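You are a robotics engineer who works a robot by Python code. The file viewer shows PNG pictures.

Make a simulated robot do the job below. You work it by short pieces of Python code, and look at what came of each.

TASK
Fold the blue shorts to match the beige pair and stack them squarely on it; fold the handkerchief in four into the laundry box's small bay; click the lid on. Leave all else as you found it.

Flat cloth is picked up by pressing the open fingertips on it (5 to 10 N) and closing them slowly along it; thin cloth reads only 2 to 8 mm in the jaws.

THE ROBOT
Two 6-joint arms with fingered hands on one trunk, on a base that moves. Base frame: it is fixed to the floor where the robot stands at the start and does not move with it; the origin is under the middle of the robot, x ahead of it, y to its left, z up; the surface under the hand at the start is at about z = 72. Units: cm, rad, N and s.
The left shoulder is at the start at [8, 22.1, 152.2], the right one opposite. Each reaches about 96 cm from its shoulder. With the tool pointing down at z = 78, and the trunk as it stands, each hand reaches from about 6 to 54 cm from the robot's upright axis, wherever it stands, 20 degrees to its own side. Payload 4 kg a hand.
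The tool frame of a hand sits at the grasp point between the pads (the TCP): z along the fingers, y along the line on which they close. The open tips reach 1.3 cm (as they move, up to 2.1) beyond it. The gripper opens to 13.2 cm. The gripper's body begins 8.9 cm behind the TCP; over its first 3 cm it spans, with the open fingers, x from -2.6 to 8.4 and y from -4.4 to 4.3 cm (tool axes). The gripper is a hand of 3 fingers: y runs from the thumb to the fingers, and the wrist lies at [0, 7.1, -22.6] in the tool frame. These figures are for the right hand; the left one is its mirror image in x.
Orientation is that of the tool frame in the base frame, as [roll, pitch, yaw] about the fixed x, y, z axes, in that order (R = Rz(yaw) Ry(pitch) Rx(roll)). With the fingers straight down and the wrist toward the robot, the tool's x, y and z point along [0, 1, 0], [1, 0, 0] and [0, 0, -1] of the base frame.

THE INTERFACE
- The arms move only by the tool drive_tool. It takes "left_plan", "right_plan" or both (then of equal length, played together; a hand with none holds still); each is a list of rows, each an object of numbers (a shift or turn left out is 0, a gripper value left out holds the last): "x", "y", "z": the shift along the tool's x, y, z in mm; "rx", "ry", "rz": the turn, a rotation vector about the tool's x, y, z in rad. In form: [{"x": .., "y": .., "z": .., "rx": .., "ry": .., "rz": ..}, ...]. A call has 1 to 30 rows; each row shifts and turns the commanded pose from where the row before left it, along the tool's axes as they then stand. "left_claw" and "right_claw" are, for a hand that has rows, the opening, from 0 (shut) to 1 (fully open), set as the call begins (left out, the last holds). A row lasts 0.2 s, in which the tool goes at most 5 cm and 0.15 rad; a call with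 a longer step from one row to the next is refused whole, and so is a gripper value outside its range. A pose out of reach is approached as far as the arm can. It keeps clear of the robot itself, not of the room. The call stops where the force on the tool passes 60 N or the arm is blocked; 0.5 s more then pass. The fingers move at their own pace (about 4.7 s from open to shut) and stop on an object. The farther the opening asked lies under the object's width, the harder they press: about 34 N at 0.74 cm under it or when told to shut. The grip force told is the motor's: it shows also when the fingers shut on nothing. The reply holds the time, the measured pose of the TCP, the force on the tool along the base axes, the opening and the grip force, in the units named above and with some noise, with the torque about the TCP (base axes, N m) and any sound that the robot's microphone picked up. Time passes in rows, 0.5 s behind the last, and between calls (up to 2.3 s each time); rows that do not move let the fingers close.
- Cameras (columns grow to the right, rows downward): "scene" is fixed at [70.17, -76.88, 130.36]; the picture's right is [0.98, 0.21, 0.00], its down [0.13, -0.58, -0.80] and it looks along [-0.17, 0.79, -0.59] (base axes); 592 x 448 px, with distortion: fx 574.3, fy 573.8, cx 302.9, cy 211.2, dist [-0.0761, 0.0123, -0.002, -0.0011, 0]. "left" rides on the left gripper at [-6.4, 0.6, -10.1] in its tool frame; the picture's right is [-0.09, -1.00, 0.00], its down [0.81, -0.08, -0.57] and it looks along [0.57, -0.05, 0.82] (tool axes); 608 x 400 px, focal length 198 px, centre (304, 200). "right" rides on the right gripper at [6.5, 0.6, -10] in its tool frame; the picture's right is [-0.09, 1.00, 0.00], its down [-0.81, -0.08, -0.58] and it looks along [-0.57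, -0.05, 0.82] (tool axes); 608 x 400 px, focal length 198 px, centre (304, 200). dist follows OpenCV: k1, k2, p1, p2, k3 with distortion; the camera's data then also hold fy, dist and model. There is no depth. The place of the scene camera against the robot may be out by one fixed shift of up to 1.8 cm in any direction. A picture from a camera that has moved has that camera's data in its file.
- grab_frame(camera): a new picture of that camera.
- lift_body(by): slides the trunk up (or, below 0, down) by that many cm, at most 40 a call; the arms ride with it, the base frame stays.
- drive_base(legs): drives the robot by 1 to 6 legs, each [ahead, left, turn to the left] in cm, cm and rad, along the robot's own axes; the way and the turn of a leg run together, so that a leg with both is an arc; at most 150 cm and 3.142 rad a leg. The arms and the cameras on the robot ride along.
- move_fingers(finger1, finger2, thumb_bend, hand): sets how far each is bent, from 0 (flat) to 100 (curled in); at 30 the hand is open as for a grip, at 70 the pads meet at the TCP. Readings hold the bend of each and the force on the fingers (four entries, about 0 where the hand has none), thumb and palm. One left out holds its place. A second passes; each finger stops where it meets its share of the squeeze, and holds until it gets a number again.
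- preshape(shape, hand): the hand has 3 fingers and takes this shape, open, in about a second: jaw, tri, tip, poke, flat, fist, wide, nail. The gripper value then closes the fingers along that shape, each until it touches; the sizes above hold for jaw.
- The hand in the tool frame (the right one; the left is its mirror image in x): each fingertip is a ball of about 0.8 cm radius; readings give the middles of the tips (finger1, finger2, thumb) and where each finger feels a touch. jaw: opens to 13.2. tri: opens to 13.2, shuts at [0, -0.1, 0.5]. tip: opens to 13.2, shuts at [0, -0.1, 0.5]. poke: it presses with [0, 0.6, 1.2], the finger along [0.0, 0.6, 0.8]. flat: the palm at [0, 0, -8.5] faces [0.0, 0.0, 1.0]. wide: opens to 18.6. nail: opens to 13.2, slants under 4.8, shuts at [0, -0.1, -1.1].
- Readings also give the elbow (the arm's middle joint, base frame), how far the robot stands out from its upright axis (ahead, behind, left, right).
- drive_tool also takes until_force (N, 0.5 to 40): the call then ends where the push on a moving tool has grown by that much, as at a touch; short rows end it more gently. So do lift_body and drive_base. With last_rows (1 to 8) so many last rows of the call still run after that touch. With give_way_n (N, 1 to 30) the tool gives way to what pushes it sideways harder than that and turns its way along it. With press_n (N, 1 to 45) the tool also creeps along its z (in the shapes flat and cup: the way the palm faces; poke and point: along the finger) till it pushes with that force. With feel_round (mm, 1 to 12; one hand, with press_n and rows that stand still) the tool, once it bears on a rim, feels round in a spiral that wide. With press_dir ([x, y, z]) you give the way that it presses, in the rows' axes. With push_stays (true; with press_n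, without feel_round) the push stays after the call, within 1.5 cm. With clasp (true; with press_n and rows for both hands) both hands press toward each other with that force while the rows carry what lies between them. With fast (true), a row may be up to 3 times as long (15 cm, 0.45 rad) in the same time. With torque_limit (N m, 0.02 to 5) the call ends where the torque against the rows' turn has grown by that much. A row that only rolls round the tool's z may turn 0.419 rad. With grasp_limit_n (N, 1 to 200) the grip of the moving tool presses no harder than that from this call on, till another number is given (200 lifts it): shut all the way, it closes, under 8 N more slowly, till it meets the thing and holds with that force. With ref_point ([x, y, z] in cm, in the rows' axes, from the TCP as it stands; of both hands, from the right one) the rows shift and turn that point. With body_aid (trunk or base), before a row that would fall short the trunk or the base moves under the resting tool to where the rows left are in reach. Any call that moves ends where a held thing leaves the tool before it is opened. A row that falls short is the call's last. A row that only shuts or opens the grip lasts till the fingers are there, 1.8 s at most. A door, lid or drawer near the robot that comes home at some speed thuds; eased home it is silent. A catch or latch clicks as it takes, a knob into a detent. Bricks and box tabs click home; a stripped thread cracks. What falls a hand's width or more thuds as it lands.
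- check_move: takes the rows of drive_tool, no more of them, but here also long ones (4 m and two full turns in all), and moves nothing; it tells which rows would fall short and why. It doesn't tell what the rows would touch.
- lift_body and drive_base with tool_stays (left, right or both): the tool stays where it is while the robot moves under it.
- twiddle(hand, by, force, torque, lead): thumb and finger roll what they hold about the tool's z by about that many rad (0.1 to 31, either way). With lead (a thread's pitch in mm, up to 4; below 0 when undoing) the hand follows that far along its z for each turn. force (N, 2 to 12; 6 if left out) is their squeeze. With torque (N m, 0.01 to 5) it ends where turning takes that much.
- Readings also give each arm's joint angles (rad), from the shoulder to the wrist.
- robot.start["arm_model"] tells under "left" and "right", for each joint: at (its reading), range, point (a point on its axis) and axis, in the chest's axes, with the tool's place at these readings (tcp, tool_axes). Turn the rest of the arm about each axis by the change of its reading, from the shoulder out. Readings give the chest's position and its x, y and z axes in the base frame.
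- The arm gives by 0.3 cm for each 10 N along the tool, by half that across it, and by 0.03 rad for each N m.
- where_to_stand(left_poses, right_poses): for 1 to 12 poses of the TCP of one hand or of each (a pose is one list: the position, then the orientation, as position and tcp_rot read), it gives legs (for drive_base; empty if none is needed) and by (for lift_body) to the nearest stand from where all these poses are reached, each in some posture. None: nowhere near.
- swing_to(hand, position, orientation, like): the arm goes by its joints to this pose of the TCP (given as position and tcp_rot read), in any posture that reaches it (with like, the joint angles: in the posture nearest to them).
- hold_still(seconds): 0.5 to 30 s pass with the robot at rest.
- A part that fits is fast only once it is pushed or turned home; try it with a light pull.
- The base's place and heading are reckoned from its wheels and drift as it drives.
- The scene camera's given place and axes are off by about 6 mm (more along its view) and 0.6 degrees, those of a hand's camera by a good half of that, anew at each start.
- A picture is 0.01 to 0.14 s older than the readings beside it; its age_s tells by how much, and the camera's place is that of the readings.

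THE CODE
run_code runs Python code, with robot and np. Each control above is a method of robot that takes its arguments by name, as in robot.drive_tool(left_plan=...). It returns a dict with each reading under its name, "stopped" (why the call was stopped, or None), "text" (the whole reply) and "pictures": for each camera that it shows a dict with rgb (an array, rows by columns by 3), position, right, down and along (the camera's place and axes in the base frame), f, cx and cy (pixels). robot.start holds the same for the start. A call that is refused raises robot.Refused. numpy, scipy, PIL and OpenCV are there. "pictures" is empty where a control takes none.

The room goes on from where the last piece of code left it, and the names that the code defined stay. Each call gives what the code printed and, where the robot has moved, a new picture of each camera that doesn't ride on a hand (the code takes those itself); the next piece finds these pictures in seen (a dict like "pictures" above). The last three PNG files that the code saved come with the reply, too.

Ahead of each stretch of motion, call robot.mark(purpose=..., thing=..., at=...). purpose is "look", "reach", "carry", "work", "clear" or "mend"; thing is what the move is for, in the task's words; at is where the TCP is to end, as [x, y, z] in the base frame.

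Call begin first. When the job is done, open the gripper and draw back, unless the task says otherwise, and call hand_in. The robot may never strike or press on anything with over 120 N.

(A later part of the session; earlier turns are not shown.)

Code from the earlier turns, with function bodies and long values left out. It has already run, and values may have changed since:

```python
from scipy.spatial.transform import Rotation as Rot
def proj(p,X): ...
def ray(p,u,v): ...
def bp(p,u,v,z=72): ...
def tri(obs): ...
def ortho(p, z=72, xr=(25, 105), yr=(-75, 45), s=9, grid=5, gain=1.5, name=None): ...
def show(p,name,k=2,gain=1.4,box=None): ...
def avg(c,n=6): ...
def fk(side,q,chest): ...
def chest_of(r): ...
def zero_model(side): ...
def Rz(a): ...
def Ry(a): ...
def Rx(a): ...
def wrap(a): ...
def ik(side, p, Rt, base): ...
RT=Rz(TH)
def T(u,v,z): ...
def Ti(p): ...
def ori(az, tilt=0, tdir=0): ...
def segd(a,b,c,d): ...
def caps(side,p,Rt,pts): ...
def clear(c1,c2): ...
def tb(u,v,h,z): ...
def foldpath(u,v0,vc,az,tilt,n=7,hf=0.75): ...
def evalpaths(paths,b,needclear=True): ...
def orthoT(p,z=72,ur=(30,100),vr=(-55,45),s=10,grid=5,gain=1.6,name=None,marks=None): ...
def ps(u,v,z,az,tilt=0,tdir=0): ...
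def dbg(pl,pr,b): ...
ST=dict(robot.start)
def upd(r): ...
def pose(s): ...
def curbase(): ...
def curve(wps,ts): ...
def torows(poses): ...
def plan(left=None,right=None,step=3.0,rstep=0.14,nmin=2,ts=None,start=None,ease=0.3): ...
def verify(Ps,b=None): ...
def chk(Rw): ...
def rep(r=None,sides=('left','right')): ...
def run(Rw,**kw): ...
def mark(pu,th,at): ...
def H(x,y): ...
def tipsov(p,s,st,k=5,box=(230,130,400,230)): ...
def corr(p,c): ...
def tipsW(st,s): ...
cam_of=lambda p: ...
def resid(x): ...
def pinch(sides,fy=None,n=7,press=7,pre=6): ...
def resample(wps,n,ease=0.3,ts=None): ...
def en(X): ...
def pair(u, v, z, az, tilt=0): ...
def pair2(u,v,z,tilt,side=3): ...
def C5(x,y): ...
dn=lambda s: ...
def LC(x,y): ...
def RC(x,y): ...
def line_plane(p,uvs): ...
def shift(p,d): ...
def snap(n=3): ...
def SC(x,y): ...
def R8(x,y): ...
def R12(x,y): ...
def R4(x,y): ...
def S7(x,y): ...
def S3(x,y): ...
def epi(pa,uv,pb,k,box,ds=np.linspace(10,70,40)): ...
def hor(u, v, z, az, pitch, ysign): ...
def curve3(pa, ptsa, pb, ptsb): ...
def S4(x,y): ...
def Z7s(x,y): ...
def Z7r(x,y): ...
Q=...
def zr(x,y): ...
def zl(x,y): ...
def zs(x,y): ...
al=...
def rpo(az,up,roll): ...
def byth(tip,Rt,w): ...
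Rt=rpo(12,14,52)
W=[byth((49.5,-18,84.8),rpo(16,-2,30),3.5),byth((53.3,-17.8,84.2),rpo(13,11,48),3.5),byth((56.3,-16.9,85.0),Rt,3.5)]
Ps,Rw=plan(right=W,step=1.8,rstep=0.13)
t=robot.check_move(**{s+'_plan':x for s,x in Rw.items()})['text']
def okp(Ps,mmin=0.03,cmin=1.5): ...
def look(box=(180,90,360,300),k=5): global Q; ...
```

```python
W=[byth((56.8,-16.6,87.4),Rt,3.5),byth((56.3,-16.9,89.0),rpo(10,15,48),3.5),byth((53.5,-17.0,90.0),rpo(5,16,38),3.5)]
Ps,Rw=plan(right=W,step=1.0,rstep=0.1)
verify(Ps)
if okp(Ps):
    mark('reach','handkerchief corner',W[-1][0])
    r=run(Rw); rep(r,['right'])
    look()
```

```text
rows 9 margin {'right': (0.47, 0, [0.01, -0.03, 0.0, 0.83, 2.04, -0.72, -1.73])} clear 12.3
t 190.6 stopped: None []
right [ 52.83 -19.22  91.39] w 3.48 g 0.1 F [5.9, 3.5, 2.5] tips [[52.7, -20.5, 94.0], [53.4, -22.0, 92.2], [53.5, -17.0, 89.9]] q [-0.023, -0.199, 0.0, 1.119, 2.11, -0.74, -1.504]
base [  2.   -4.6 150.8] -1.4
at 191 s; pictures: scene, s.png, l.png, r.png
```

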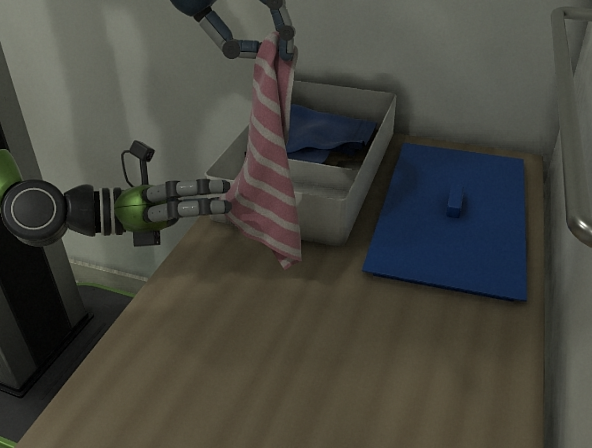

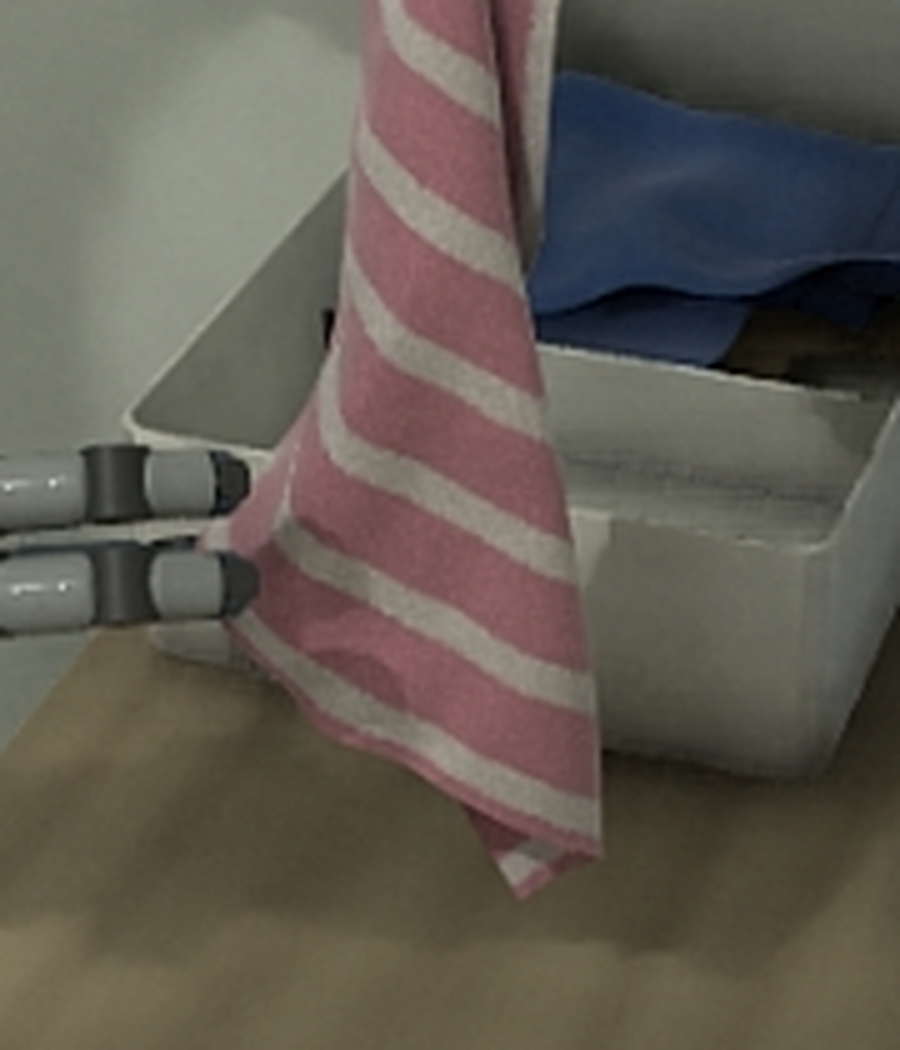

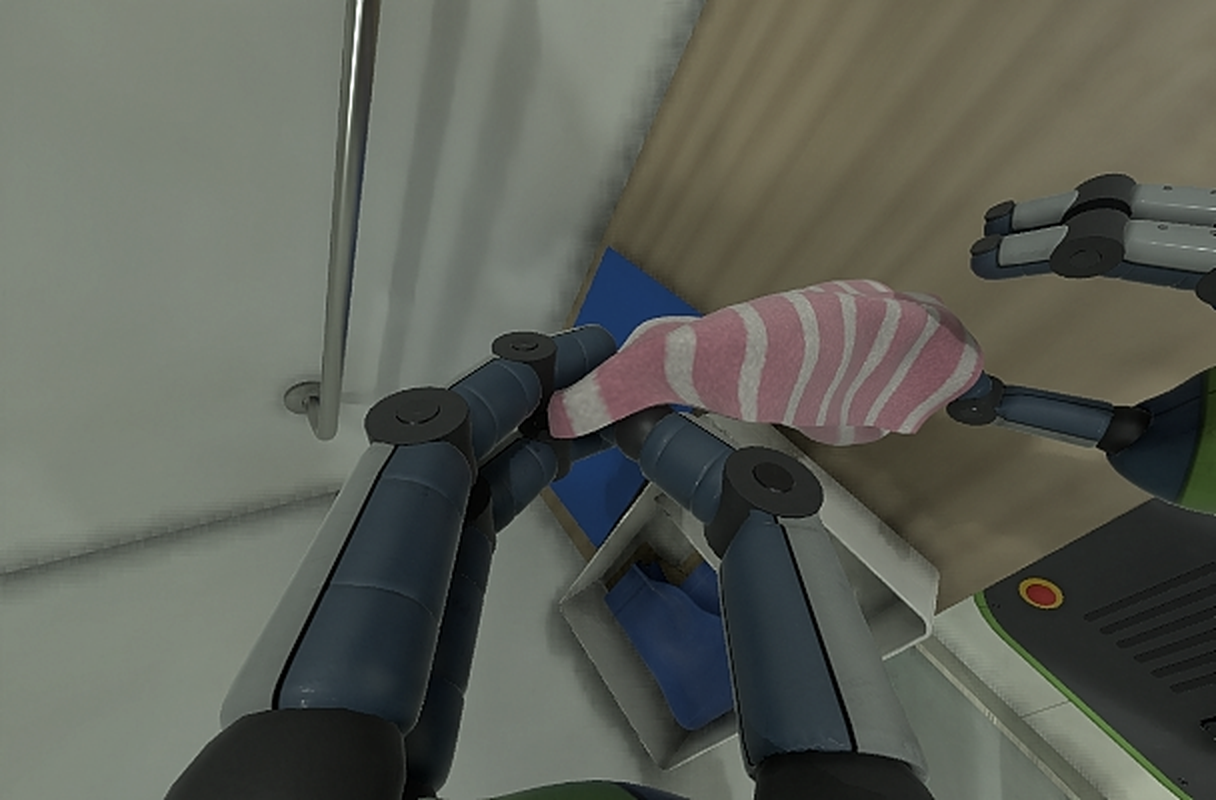

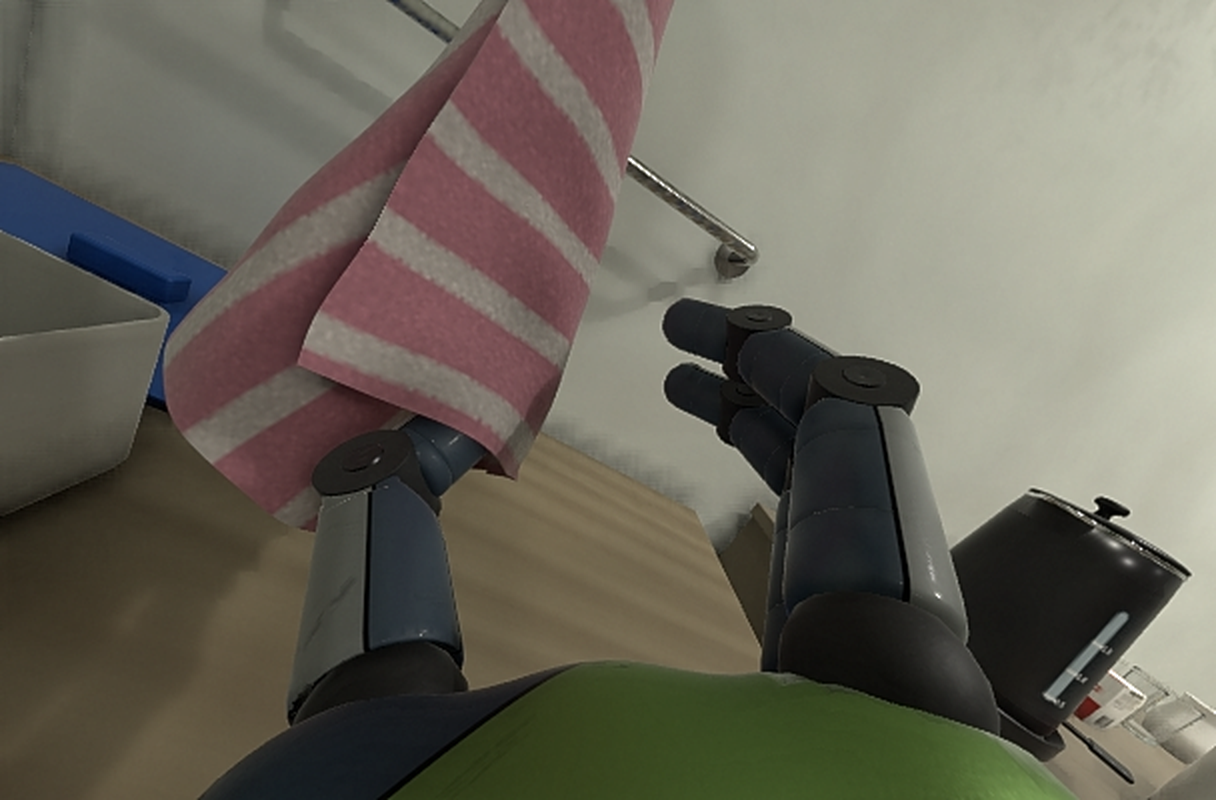

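```python
pR,RR_=pose('right')
def tl(X): return np.round(RR_.T@(X-pR),1)
X,e=tri([(Q['left'],*H(915,432)),(Q['right'],*H(298,362))]); print('C1',np.round(Ti(X),1),tl(X),e); C1=Ti(X)
al=curve3(Q['right'],[H(*p) for p in [(350,386),(400,408),(450,428),(485,448),(503,470)]],Q['left'],[H(*p) for p in [(915,432),(935,412),(960,396),(981,375),(981,352),(960,320),(935,298)]])
for x in al: print('alpha',np.round(Ti(x),1),tl(x))
A=curve3(Q['right'],[H(*p) for p in [(318,312),(368,240),(388,200),(428,130),(452,95),(497,22)]],Q['left'],[H(*p) for p in [(915,432),(890,433),(870,428),(840,428),(800,426),(760,422),(700,405)]])
for x in A: print('A',np.round(Ti(x),1),tl(x))
for n,o in [('B1',[(Q['right'],*H(167,372)),(Q['left'],*H(843,444))])]:
    X,e=tri(o); print(n,np.round(Ti(X),1),tl(X),e)
```

```text
C1 [ 49.7 -12.6  88.6] [ 2.7 -6.6 -3.2] [array([-0.1,  0.3]), array([0.9, 0.5])]
alpha [ 49.8 -13.7  88.6] [ 2.  -5.8 -3.2]
alpha [ 49.7 -14.9  88.7] [ 1.4 -4.7 -3.4]
alpha [ 49.7 -16.1  88.9] [ 0.8 -3.7 -3.5]
alpha [ 50.  -17.   88.6] [-0.1 -3.1 -3.3]
alpha [ 51.1 -17.8  87.6] [-1.5 -3.2 -2.6]
A [ 50.3 -12.3  89.7] [ 3.5 -6.3 -2.3]
A [ 50.5 -12.6  91.7] [ 4.8 -4.9 -1.6]
A [ 51.4 -12.3  92.5] [ 5.4 -4.7 -0.4]
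A [ 51.9 -12.3  94.4] [ 6.7 -3.7  0.5]
A [ 52.  -12.4  95.3] [ 7.3 -3.   0.8]
A [ 52.4 -12.5  97.3] [ 8.5 -1.8  1.7]
B1 [51.8 -8.7 85.5] [  2.  -11.8  -1.7] [array([-1.2, -0.5]), array([ 0.1, -0.3])]
at 191 s; pictures: none, as the robot has not moved
```

```python
W=[byth((51.2,-17.6,90.7),rpo(8,23,38),3.5),byth((48.3,-18.2,92.1),rpo(10,29,38),3.5)]
Ps,Rw=plan(right=W,step=1.6,rstep=0.1)
verify(Ps)
if okp(Ps):
    mark('reach','handkerchief corner',W[-1][0])
    r=run(Rw); rep(r,['right'])
    look((140,70,320,280))
```

```text
rows 5 margin {'right': (0.6, 5, [0.13, -0.19, 0.0, 0.96, 2.13, -1.12, -1.75])} clear 12.6
t 192.2 stopped: None []
right [ 47.51 -20.39  93.36] w 3.48 g 0.0 F [5.5, 3.3, 2.7] tips [[46.9, -21.8, 95.9], [48.2, -23.1, 94.2], [48.3, -18.1, 92.1]] q [0.133, -0.194, 0.0, 0.974, 2.14, -1.119, -1.742]
base [  2.   -4.6 150.8] -1.4
at 192 s; pictures: scene, s.png, l.png, r.png
```

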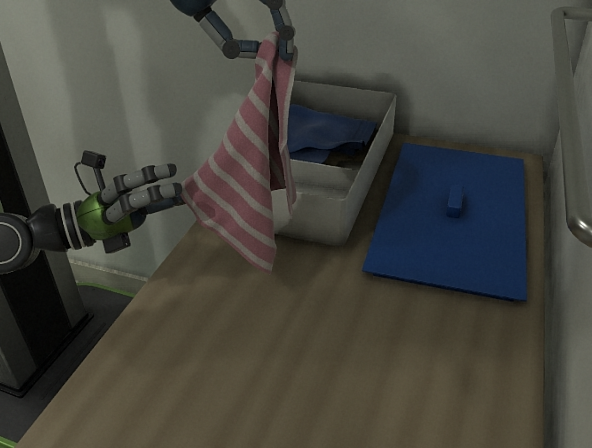

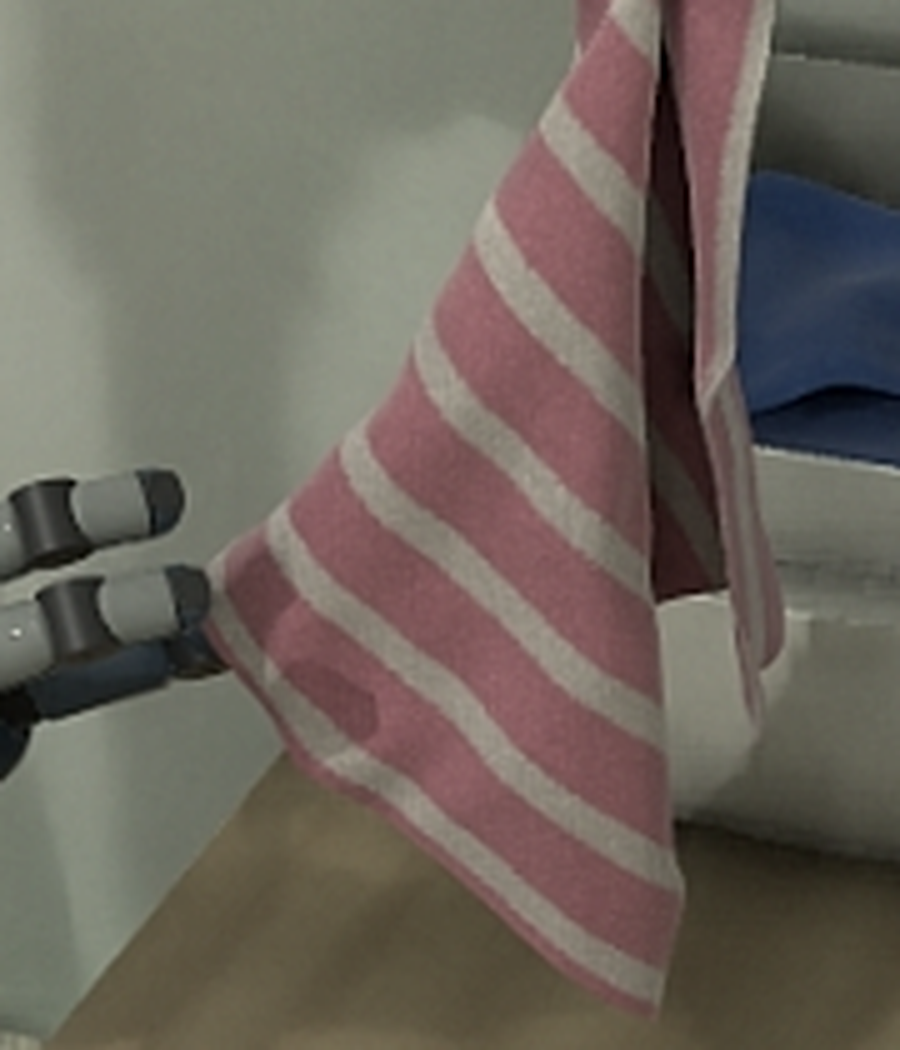

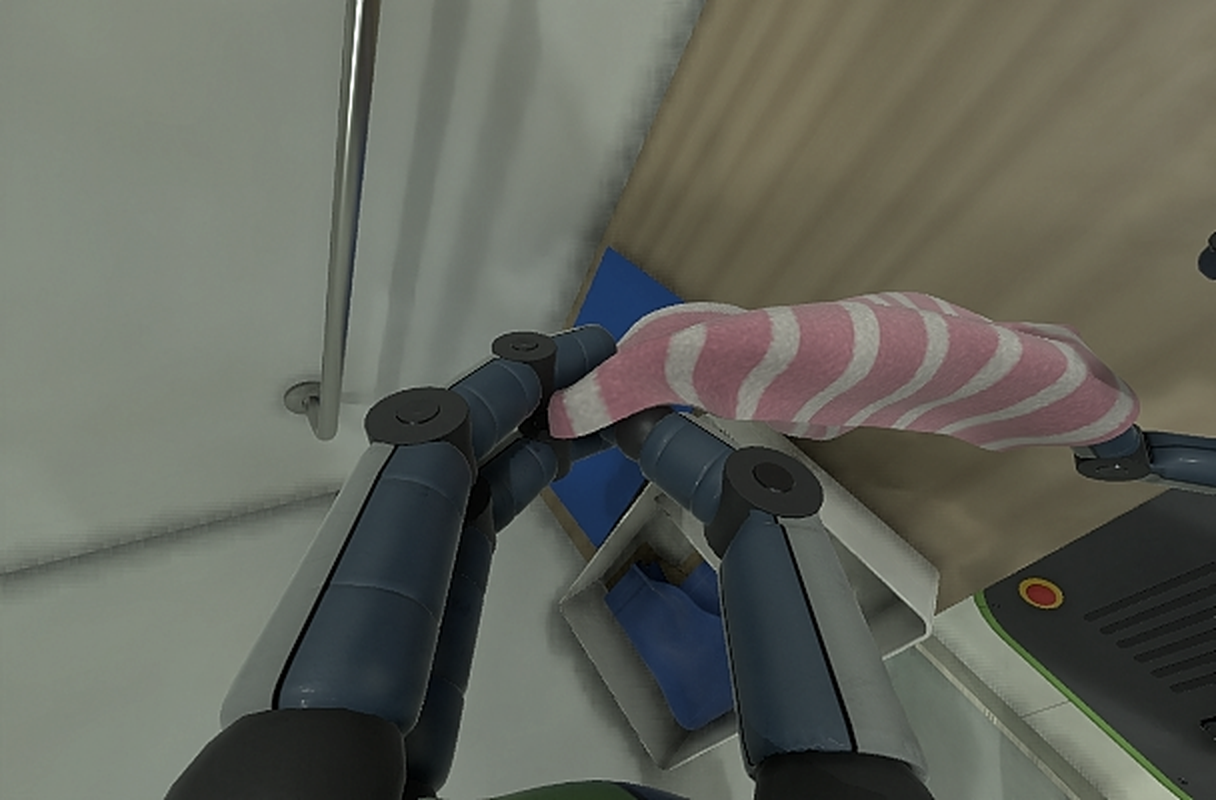

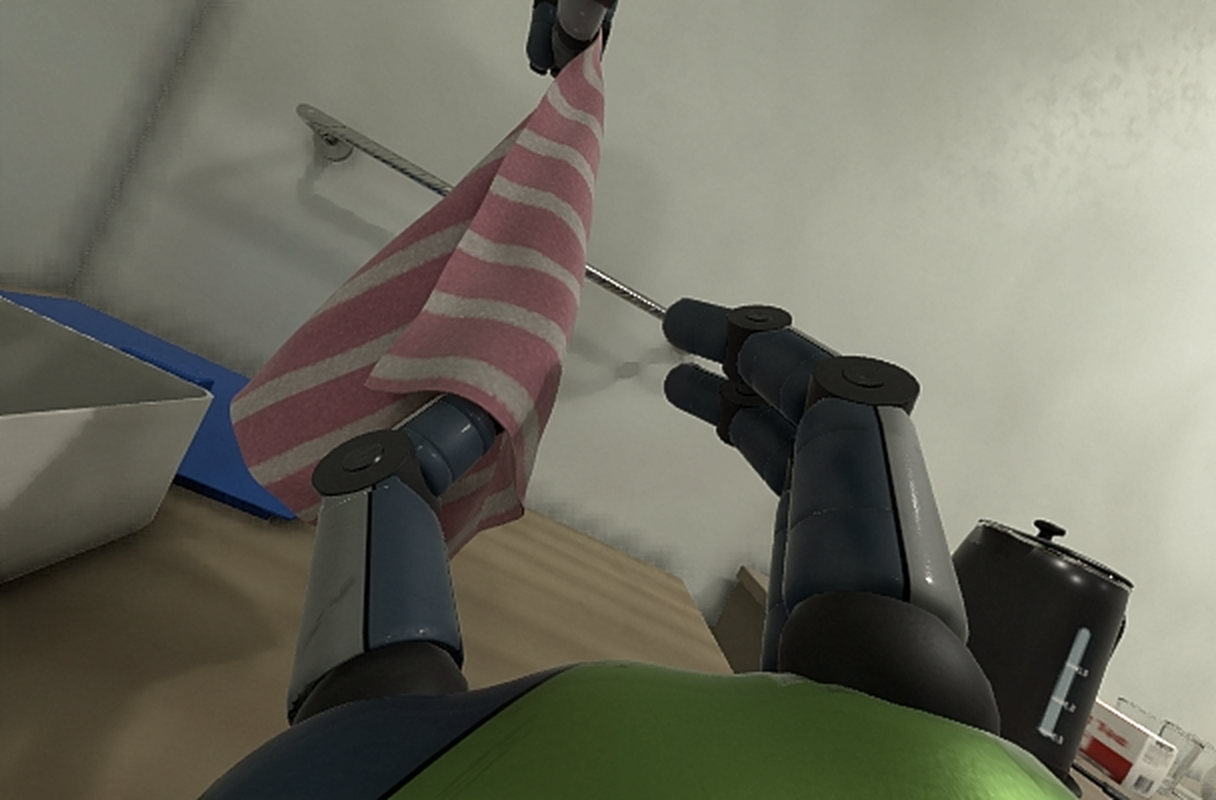

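```python
pR,RR_=pose('right')
X,e=tri([(Q['left'],*H(985,447)),(Q['right'],*H(365,388))]); print('C1',np.round(Ti(X),1),tl(X),e); C1=Ti(X)
al=curve3(Q['right'],[H(*p) for p in [(400,392),(440,390),(470,400),(495,418),(512,435)]],Q['left'],[H(*p) for p in [(985,447),(1030,447),(1080,446),(1110,438),(1132,422),(1140,405),(1125,382),(1100,358),(1070,328)]])
for x in al: print('alpha',np.round(Ti(x),1),tl(x))
A=curve3(Q['right'],[H(*p) for p in [(380,360),(423,308),(433,288),(458,248),(490,190),(516,140)]],Q['left'],[H(*p) for p in [(985,447),(950,437),(915,432),(870,425),(830,422),(800,421),(745,418),(690,405)]])
for x in A: print('A',np.round(Ti(x),1),tl(x))
for t_ in ([0,-2.6,.4],[0,-3.5,-1.7]): print(np.array(proj(Q['right'],pR+RR_@t_))*2,np.array(proj(Q['left'],pR+RR_@t_))*2)
show(Q['right'],'r.png',7,1.8,(160,110,310,260)); show(Q['left'],'l.png',7,1.4,(450,140,600,260))
```

```text
C1 [ 47.4 -14.2  89.5] [ 0.7 -7.2 -1.1] [array([ 0.4, -0.7]), array([-1.2, -0.7])]
alpha [ 46.1 -15.6  90.2] [ 1.1 -5.5 -2.1]
alpha [ 45.5 -16.6  90.8] [ 1.3 -4.2 -2.4]
alpha [ 45.3 -17.4  91. ] [ 1.  -3.4 -2.6]
alpha [ 45.3 -18.2  90.8] [ 0.5 -2.8 -2.8]
alpha [ 45.7 -18.7  90.6] [-0.2 -2.6 -2.7]
A [ 47.5 -14.2  90.4] [ 1.3 -6.7 -0.5]
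A [ 47.8 -14.6  92.4] [ 2.3 -5.4  0.6]
A [ 49.1 -14.1  93.1] [ 2.4 -5.6  2.2]
A [ 49.9 -13.9  94.7] [ 3.3 -5.   3.7]
A [ 51.7 -13.4  97.6] [ 4.6 -4.3  6.7]
A [ 53.  -13.  100.2] [ 6.1 -3.3  9.1]
[527.994 369.228] [1053.416  372.624]
[484.867 409.36 ] [1082.709  403.591]
at 192 s; pictures: r.png, l.png
```

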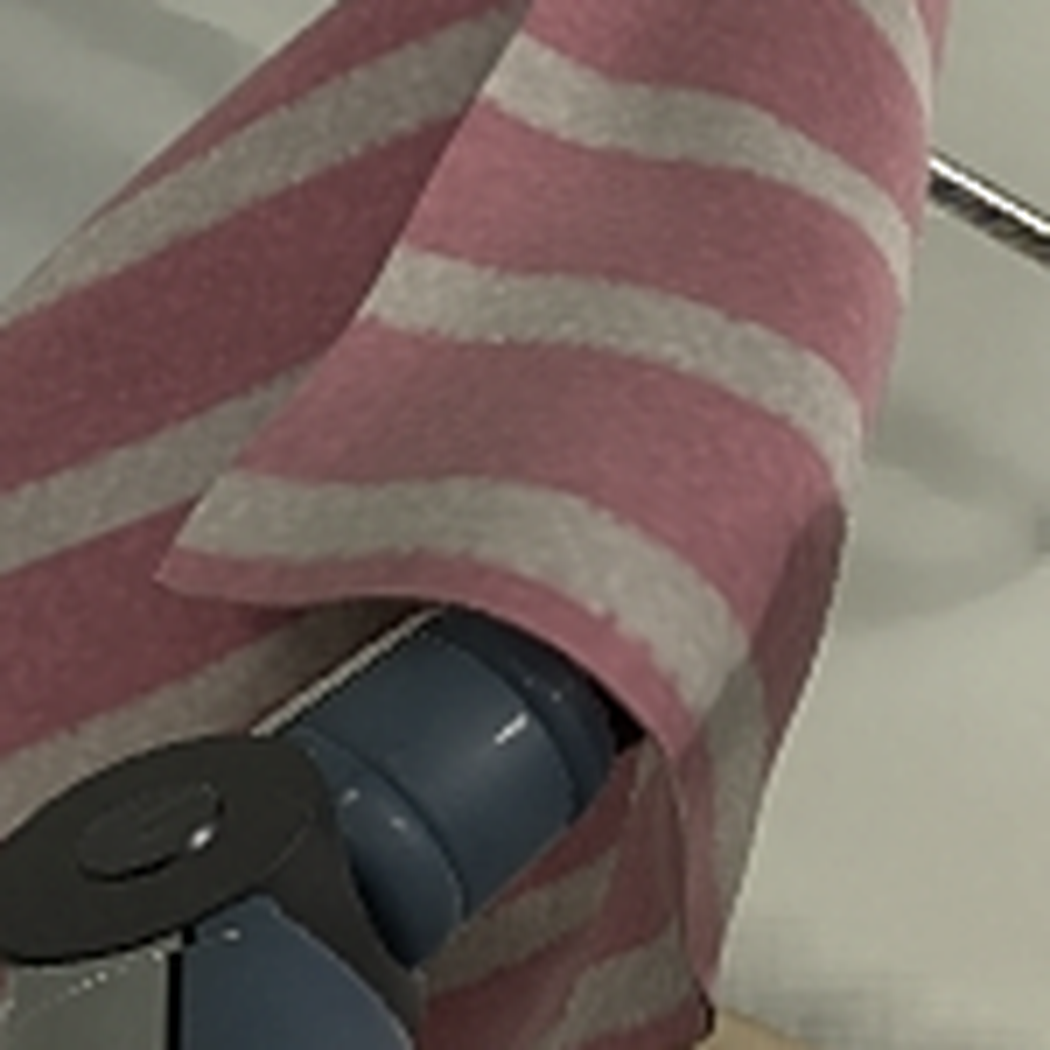

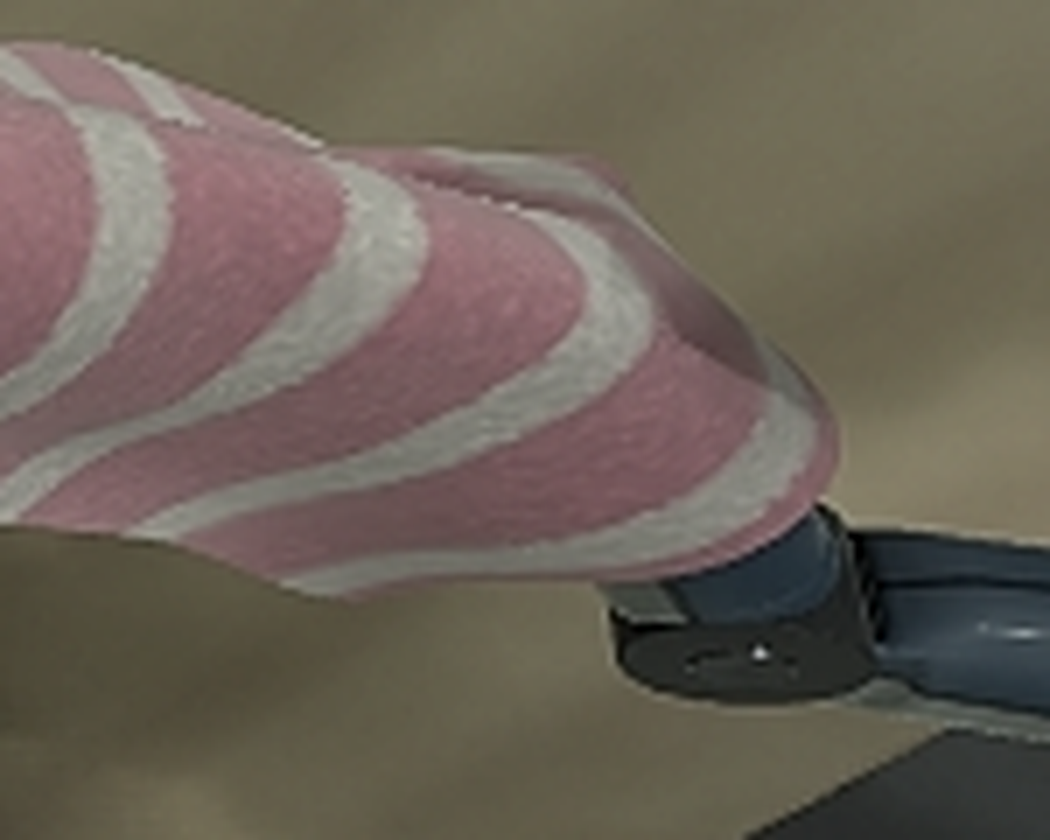

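```python
Rt0=RT.T@RR_; tip=Ti(pR+RR_@[0,-2.6,.4]); print(tip)
nt=np.array([-0.45,-0.55,0.7]); nt/=np.linalg.norm(nt)
for a in (-30,-45,-60):
    R_=Rot.from_rotvec(nt*np.radians(a)).as_matrix()@Rt0
    p=byth(tip,R_,3.5); print(a,'z',np.round(R_[:,2],2),'y',np.round(R_[:,1],2),'wrist',np.round(Ti(p[0]+p[1]@[0,7.1,-22.6]),1),'k1',np.round(Ti(p[0]+p[1]@[0,-5.5,-4.2]),1),'cam',np.round(Ti(p[0]+p[1]@[7.5,0,-10]),1))
    dbg([pose('left')],[p],curbase())
def lean(u,v,z,phi,th,az=0):
    # default orientation, leaned in the cloth's plane by th (to the left +), then toward the robot by phi
    R0=np.array([[0,1,0],[1,0,0],[0,0,-1.]])
    R_=Rz(np.radians(az))@Rot.from_rotvec([0,-np.radians(phi),0]).as_matrix()@Rot.from_rotvec([-np.radians(th),0,0]).as_matrix()@R0
    return (T(u,v,z),RT@R_)
print(np.round(RT.T@lean(0,0,0,30,20)[1],2))
for th in (-25,-40):
    print(th)
    dbg([lean(46,-14,102,50,0),lean(44,-14,95,42,0),lean(57,-14,83,25,0),lean(46,-14,74,22,0)],[lean(46,-32,98,55,th),lean(44,-32,91,45,th),lean(57,-32,79,25,th),lean(50,-32,74,22,th)],curbase())
```

```text
[ 48.265 -18.172  92.169]
-30 z [ 0.94 -0.28  0.2 ] y [-0.34 -0.85  0.4 ] wrist [ 23.4 -20.1  91.4] k1 [ 44.9 -14.4  90.1] cam [ 37.2 -14.2  97.8]
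0 l [-0.64  0.21  1.83  0.08 -1.77  0.93] m0.23 E[ 19.  10. 115.] r [-0.47 -0.37  1.31 -2.95 -0.53 -2.19] m-0.09 E[  0. -31. 114.] cl 13.5
-45 z [ 0.89 -0.46  0.03] y [-0.44 -0.82  0.36] wrist [ 23.6 -15.6  95.1] k1 [ 45.4 -13.7  91. ] cam [ 39.  -13.1  99.8]
0 l [-0.64  0.21  1.83  0.08 -1.77  0.93] m0.23 E[ 19.  10. 115.] r [-0.68 -0.37  1.45 -2.04 -0.52 -2.81] m0.19 E[  1. -33. 114.] cl 11.4
-60 z [ 0.78 -0.61 -0.16] y [-0.53 -0.78  0.33] wrist [ 25.1 -11.8  99.1] k1 [ 46.2 -13.1  91.9] cam [ 41.2 -12.6 101.7]
0 l [-0.64  0.21  1.83  0.08 -1.77  0.93] m0.23 E[ 19.  10. 115.] r [-0.78 -0.34  1.57 -1.45 -0.67  3.11] m-0.10 E[  3. -33. 114.] cl 8.8
[[ 0.17  0.87  0.47]
 [ 0.94 -0.   -0.34]
 [-0.3   0.5  -0.81]]
-25
0 l [-0.91  0.05  1.88 -0.14 -1.82  0.89] m0.19 E[ 13.  13. 113.] r [ 0.52 -0.26  2.    0.39 -1.72 -0.81] m0.29 E[  4. -24. 114.] cl 6.3
1 l [-0.89  0.04  1.73 -0.03 -1.75  0.91] m0.26 E[ 13.  13. 113.] r [ 0.5  -0.23  1.83  0.31 -1.72 -0.79] m0.28 E[  5. -24. 113.] cl 6.0
2 l [-0.6   0.53  0.73  0.15 -1.48  0.59] m0.36 E[ 28.   4. 120.] r [ 0.29  0.4   0.75  0.22 -1.55 -0.6 ] m0.39 E[ 26. -32. 118.] cl 5.7
3 l [-0.72  0.41  0.64  0.22 -1.29  0.66] m0.27 E[ 24.   5. 118.] r [ 0.33  0.3   0.74  0.19 -1.49 -0.64] m0.38 E[ 23. -32. 116.] cl 6.1
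-40
0 l [-0.91  0.05  1.88 -0.14 -1.82  0.89] m0.19 E[ 13.  13. 113.] r [ 0.61 -0.13  1.83  0.51 -1.88 -1.05] m0.12 E[  8. -26. 113.] cl 9.2
1 l [-0.89  0.04  1.73 -0.03 -1.75  0.91] m0.26 E[ 13.  13. 113.] r [ 0.59 -0.11  1.64  0.41 -1.86 -1.05] m0.14 E[  9. -27. 113.] cl 9.0
2 l [-0.6   0.53  0.73  0.15 -1.48  0.59] m0.36 E[ 28.   4. 120.] r out 
3 l [-0.72  0.41  0.64  0.22 -1.29  0.66] m0.27 E[ 24.   5. 118.] r out
at 192 s; pictures: none, as the robot has not moved
```

```python
mark('reach','handkerchief corner',pR+RR_@[0,-1.2,-0.5])
r=upd(robot.drive_tool(right_plan=[{'y':-3,'z':-1.25}]*4+[{}]*3,right_claw=0)); rep(r)
look((140,70,320,280))
```

```text
t 194.3 stopped: None []
left [ 56.9  -11.93 106.94] w 0.0 g 34.3 F [-0.5, -0.3, -1.3] tips [[58.0, -12.8, 107.2], [56.6, -10.9, 106.3], [57.2, -11.8, 107.1]] q [-0.641, 0.204, 0.0, 1.841, 0.073, -1.778, 0.937]
right [ 47.3  -19.48  92.44] w 0.0 g 23.4 F [5.6, 3.8, 3.3] tips [[47.3, -19.2, 93.9], [48.5, -20.4, 92.3], [47.9, -18.7, 92.4]] q [0.084, -0.173, 0.0, 0.911, 2.203, -1.114, -1.801]
base [  2.   -4.6 150.8] -1.4
at 194 s; pictures: scene, s.png, l.png, r.png
```

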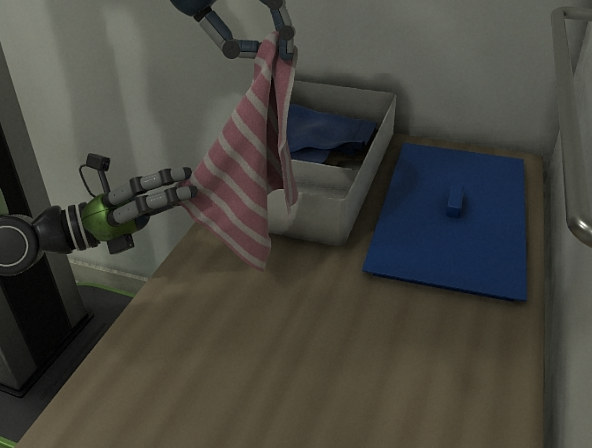

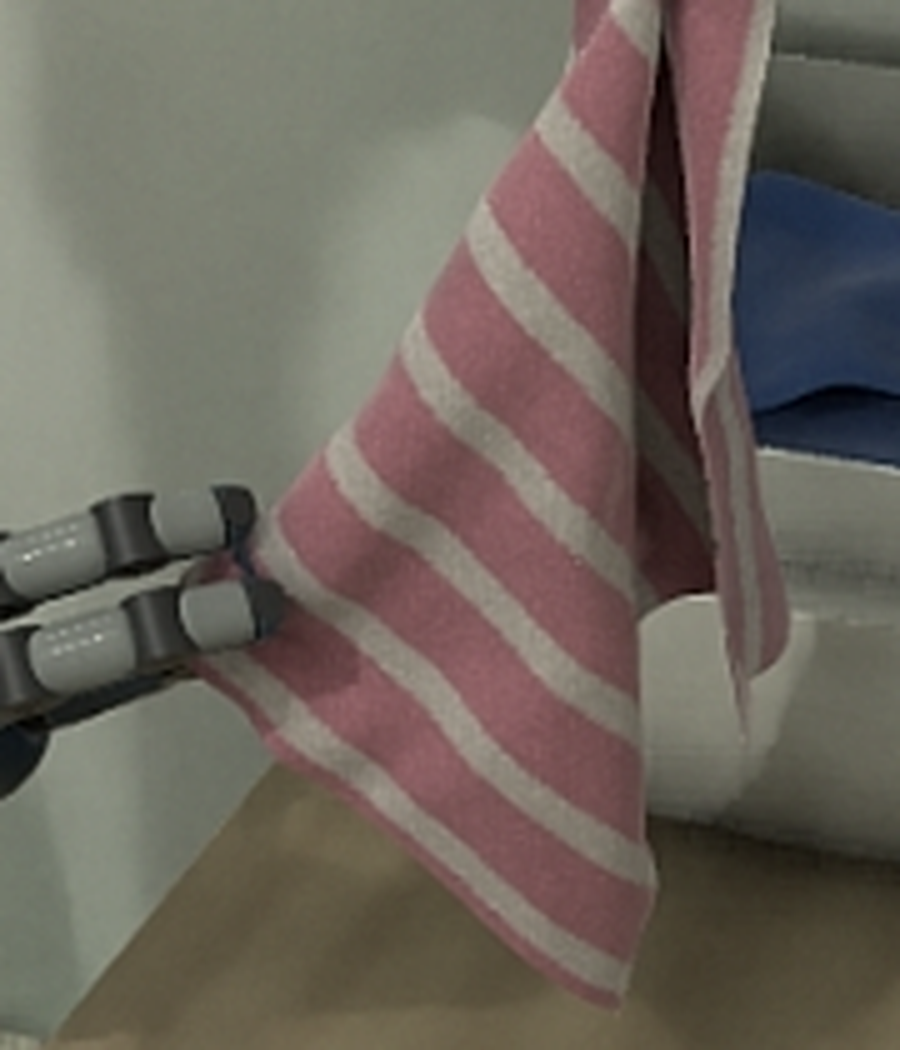

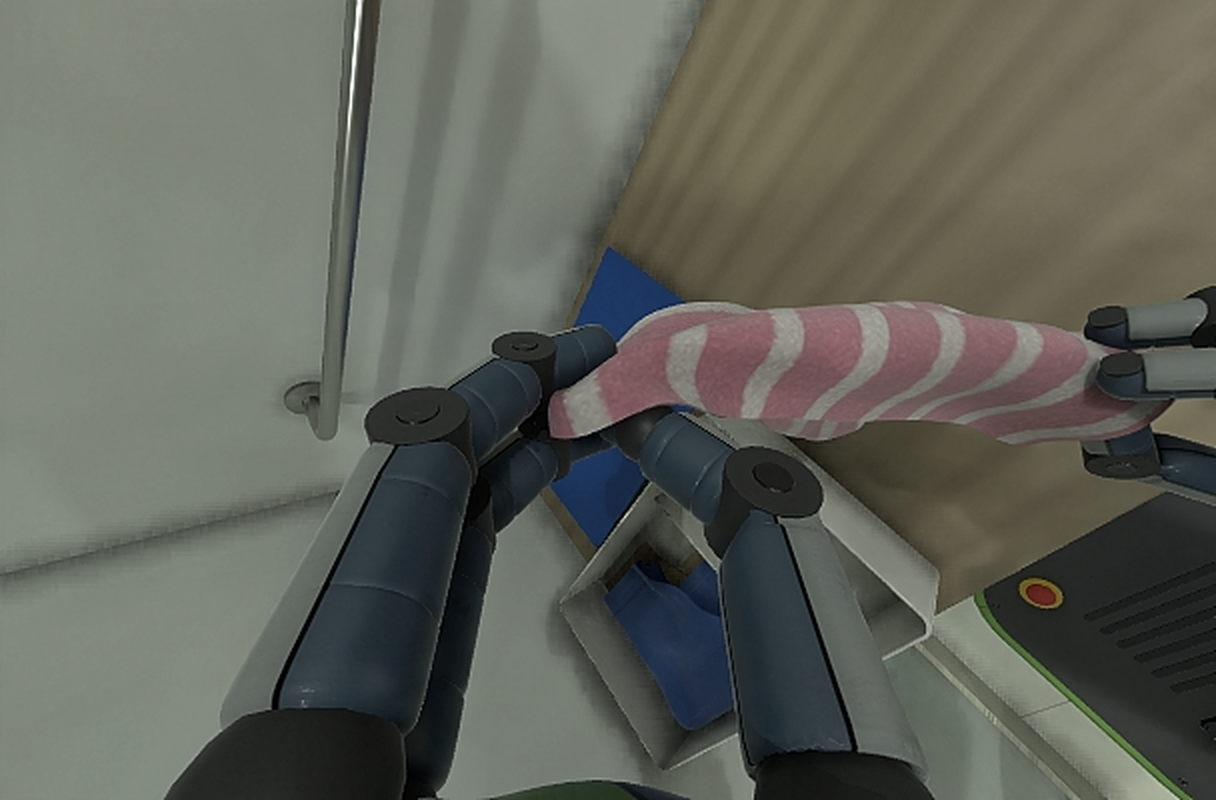

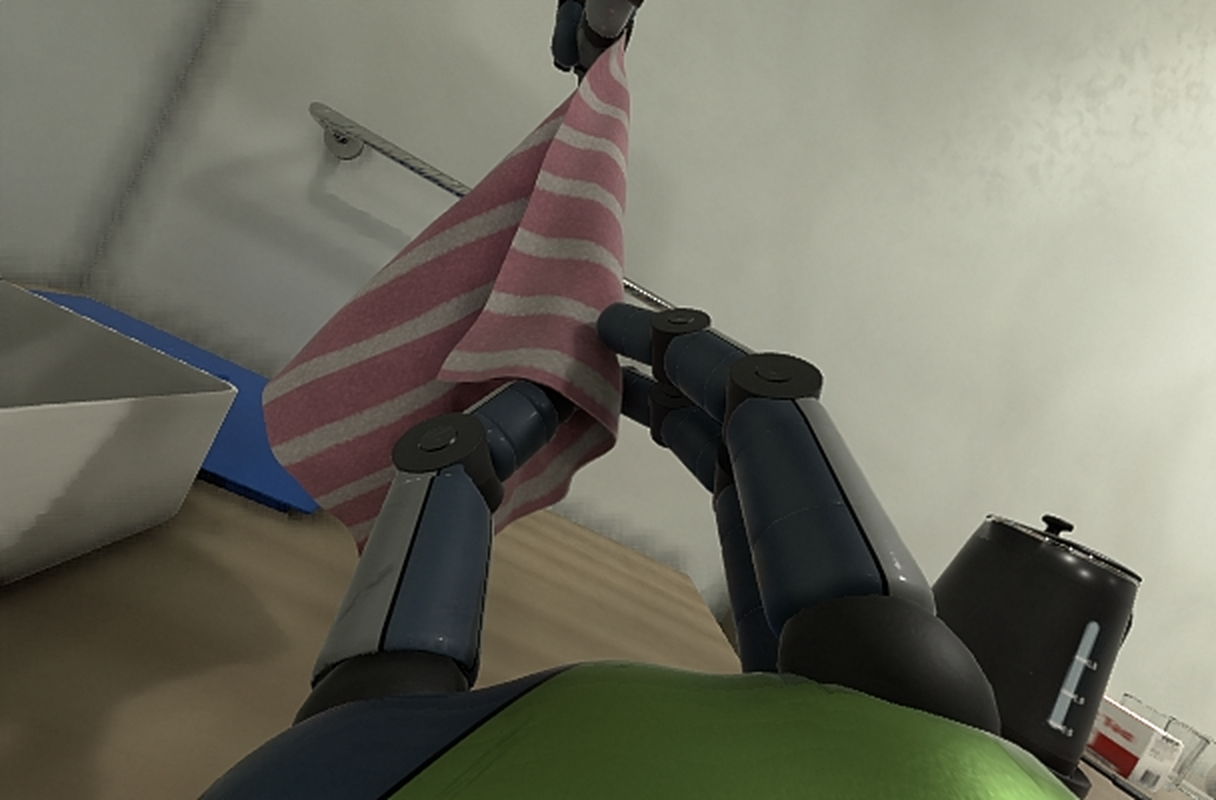

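```python
def slerpR(Ra,Rb,f): return Ra@Rot.from_rotvec(Rot.from_matrix(Ra.T@Rb).as_rotvec()*f).as_matrix()
gl=lean(46,-11,99.5,47,3); gr=lean(46,-28.7,95,50,-38)
l0=pose('left'); r0=pose('right')
Lw=[(T(52,-10.3,104.3),slerpR(l0[1],gl[1],.5)),gl]
Rr=[(T(45,-24.5,94.5),slerpR(r0[1],gr[1],.5)),gr]
dbg(Lw,Rr,curbase())
Ps,Rw=plan(left=Lw,right=Rr,step=2,rstep=0.13)
verify(Ps); t=robot.check_move(**{s+'_plan':x for s,x in Rw.items()})['text']; print(t)
ds=[round(float(np.linalg.norm(a[0]+a[1]@[0,0,.4]-b[0]-b[1]@[0,0,.4])),1) for a,b in zip(Ps['left'],Ps['right'])]; print(ds)
if t.startswith('every row') and okp(Ps) and max(ds)<19.1:
    mark('work','handkerchief',gr[0])
    r=run({s:x+[{}]*2 for s,x in Rw.items()}); rep(r)
    look((90,60,330,330),4)
```

```text
0 l [-0.69  0.08  1.92  0.01 -1.81  0.82] m0.19 E[ 15.  13. 114.] r [ 0.58 -0.34  1.59  1.05 -1.42 -1.12] m0.58 E[  2. -22. 114.] cl 13.4
1 l [-0.82 -0.03  1.91 -0.06 -1.77  0.79] m0.24 E[ 12.  15. 113.] r [ 0.49 -0.17  1.81  0.47 -1.82 -0.92] m0.18 E[  7. -26. 113.] cl 9.0
rows 11 margin {'left': (0.19, 5, [-0.68, 0.09, 0.0, 1.92, 0.02, -1.81, 0.83]), 'right': (0.18, 11, [0.49, -0.17, 0.0, 1.81, 0.47, -1.82, -0.92])} clear 9.0
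every row is in reach
left fingertips at the last pose, as now bent (base frame): [[45.5, -16.8, 99.6], [45.0, -14.3, 99.2], [45.1, -15.5, 99.7]]
right fingertips at the last pose, as now bent (base frame): [[43.0, -31.8, 95.5], [44.0, -33.7, 94.5], [43.1, -32.8, 94.6]]
[18.6, 18.5, 18.5, 18.5, 18.5, 18.4, 18.2, 17.9, 17.8, 17.8, 17.8, 18.0]
t 199.0 stopped: None []
left [ 46.08 -11.09  99.55] w 0.0 g 34.0 F [-0.8, -0.2, -1.2] tips [[46.7, -12.3, 99.6], [46.1, -9.9, 99.2], [46.4, -11.1, 99.7]] q [-0.822, -0.033, 0.0, 1.918, -0.063, -1.768, 0.794]
right [ 45.97 -28.69  95.07] w 0.0 g 34.1 F [1.4, 1.7, -0.5] tips [[45.9, -27.4, 95.5], [47.1, -29.3, 94.5], [46.0, -28.5, 94.8]] q [0.496, -0.175, 0.0, 1.82, 0.464, -1.824, -0.922]
base [  1.9  -4.6 150.8] -1.4
at 199 s; pictures: scene, s.png, l.png, r.png
```

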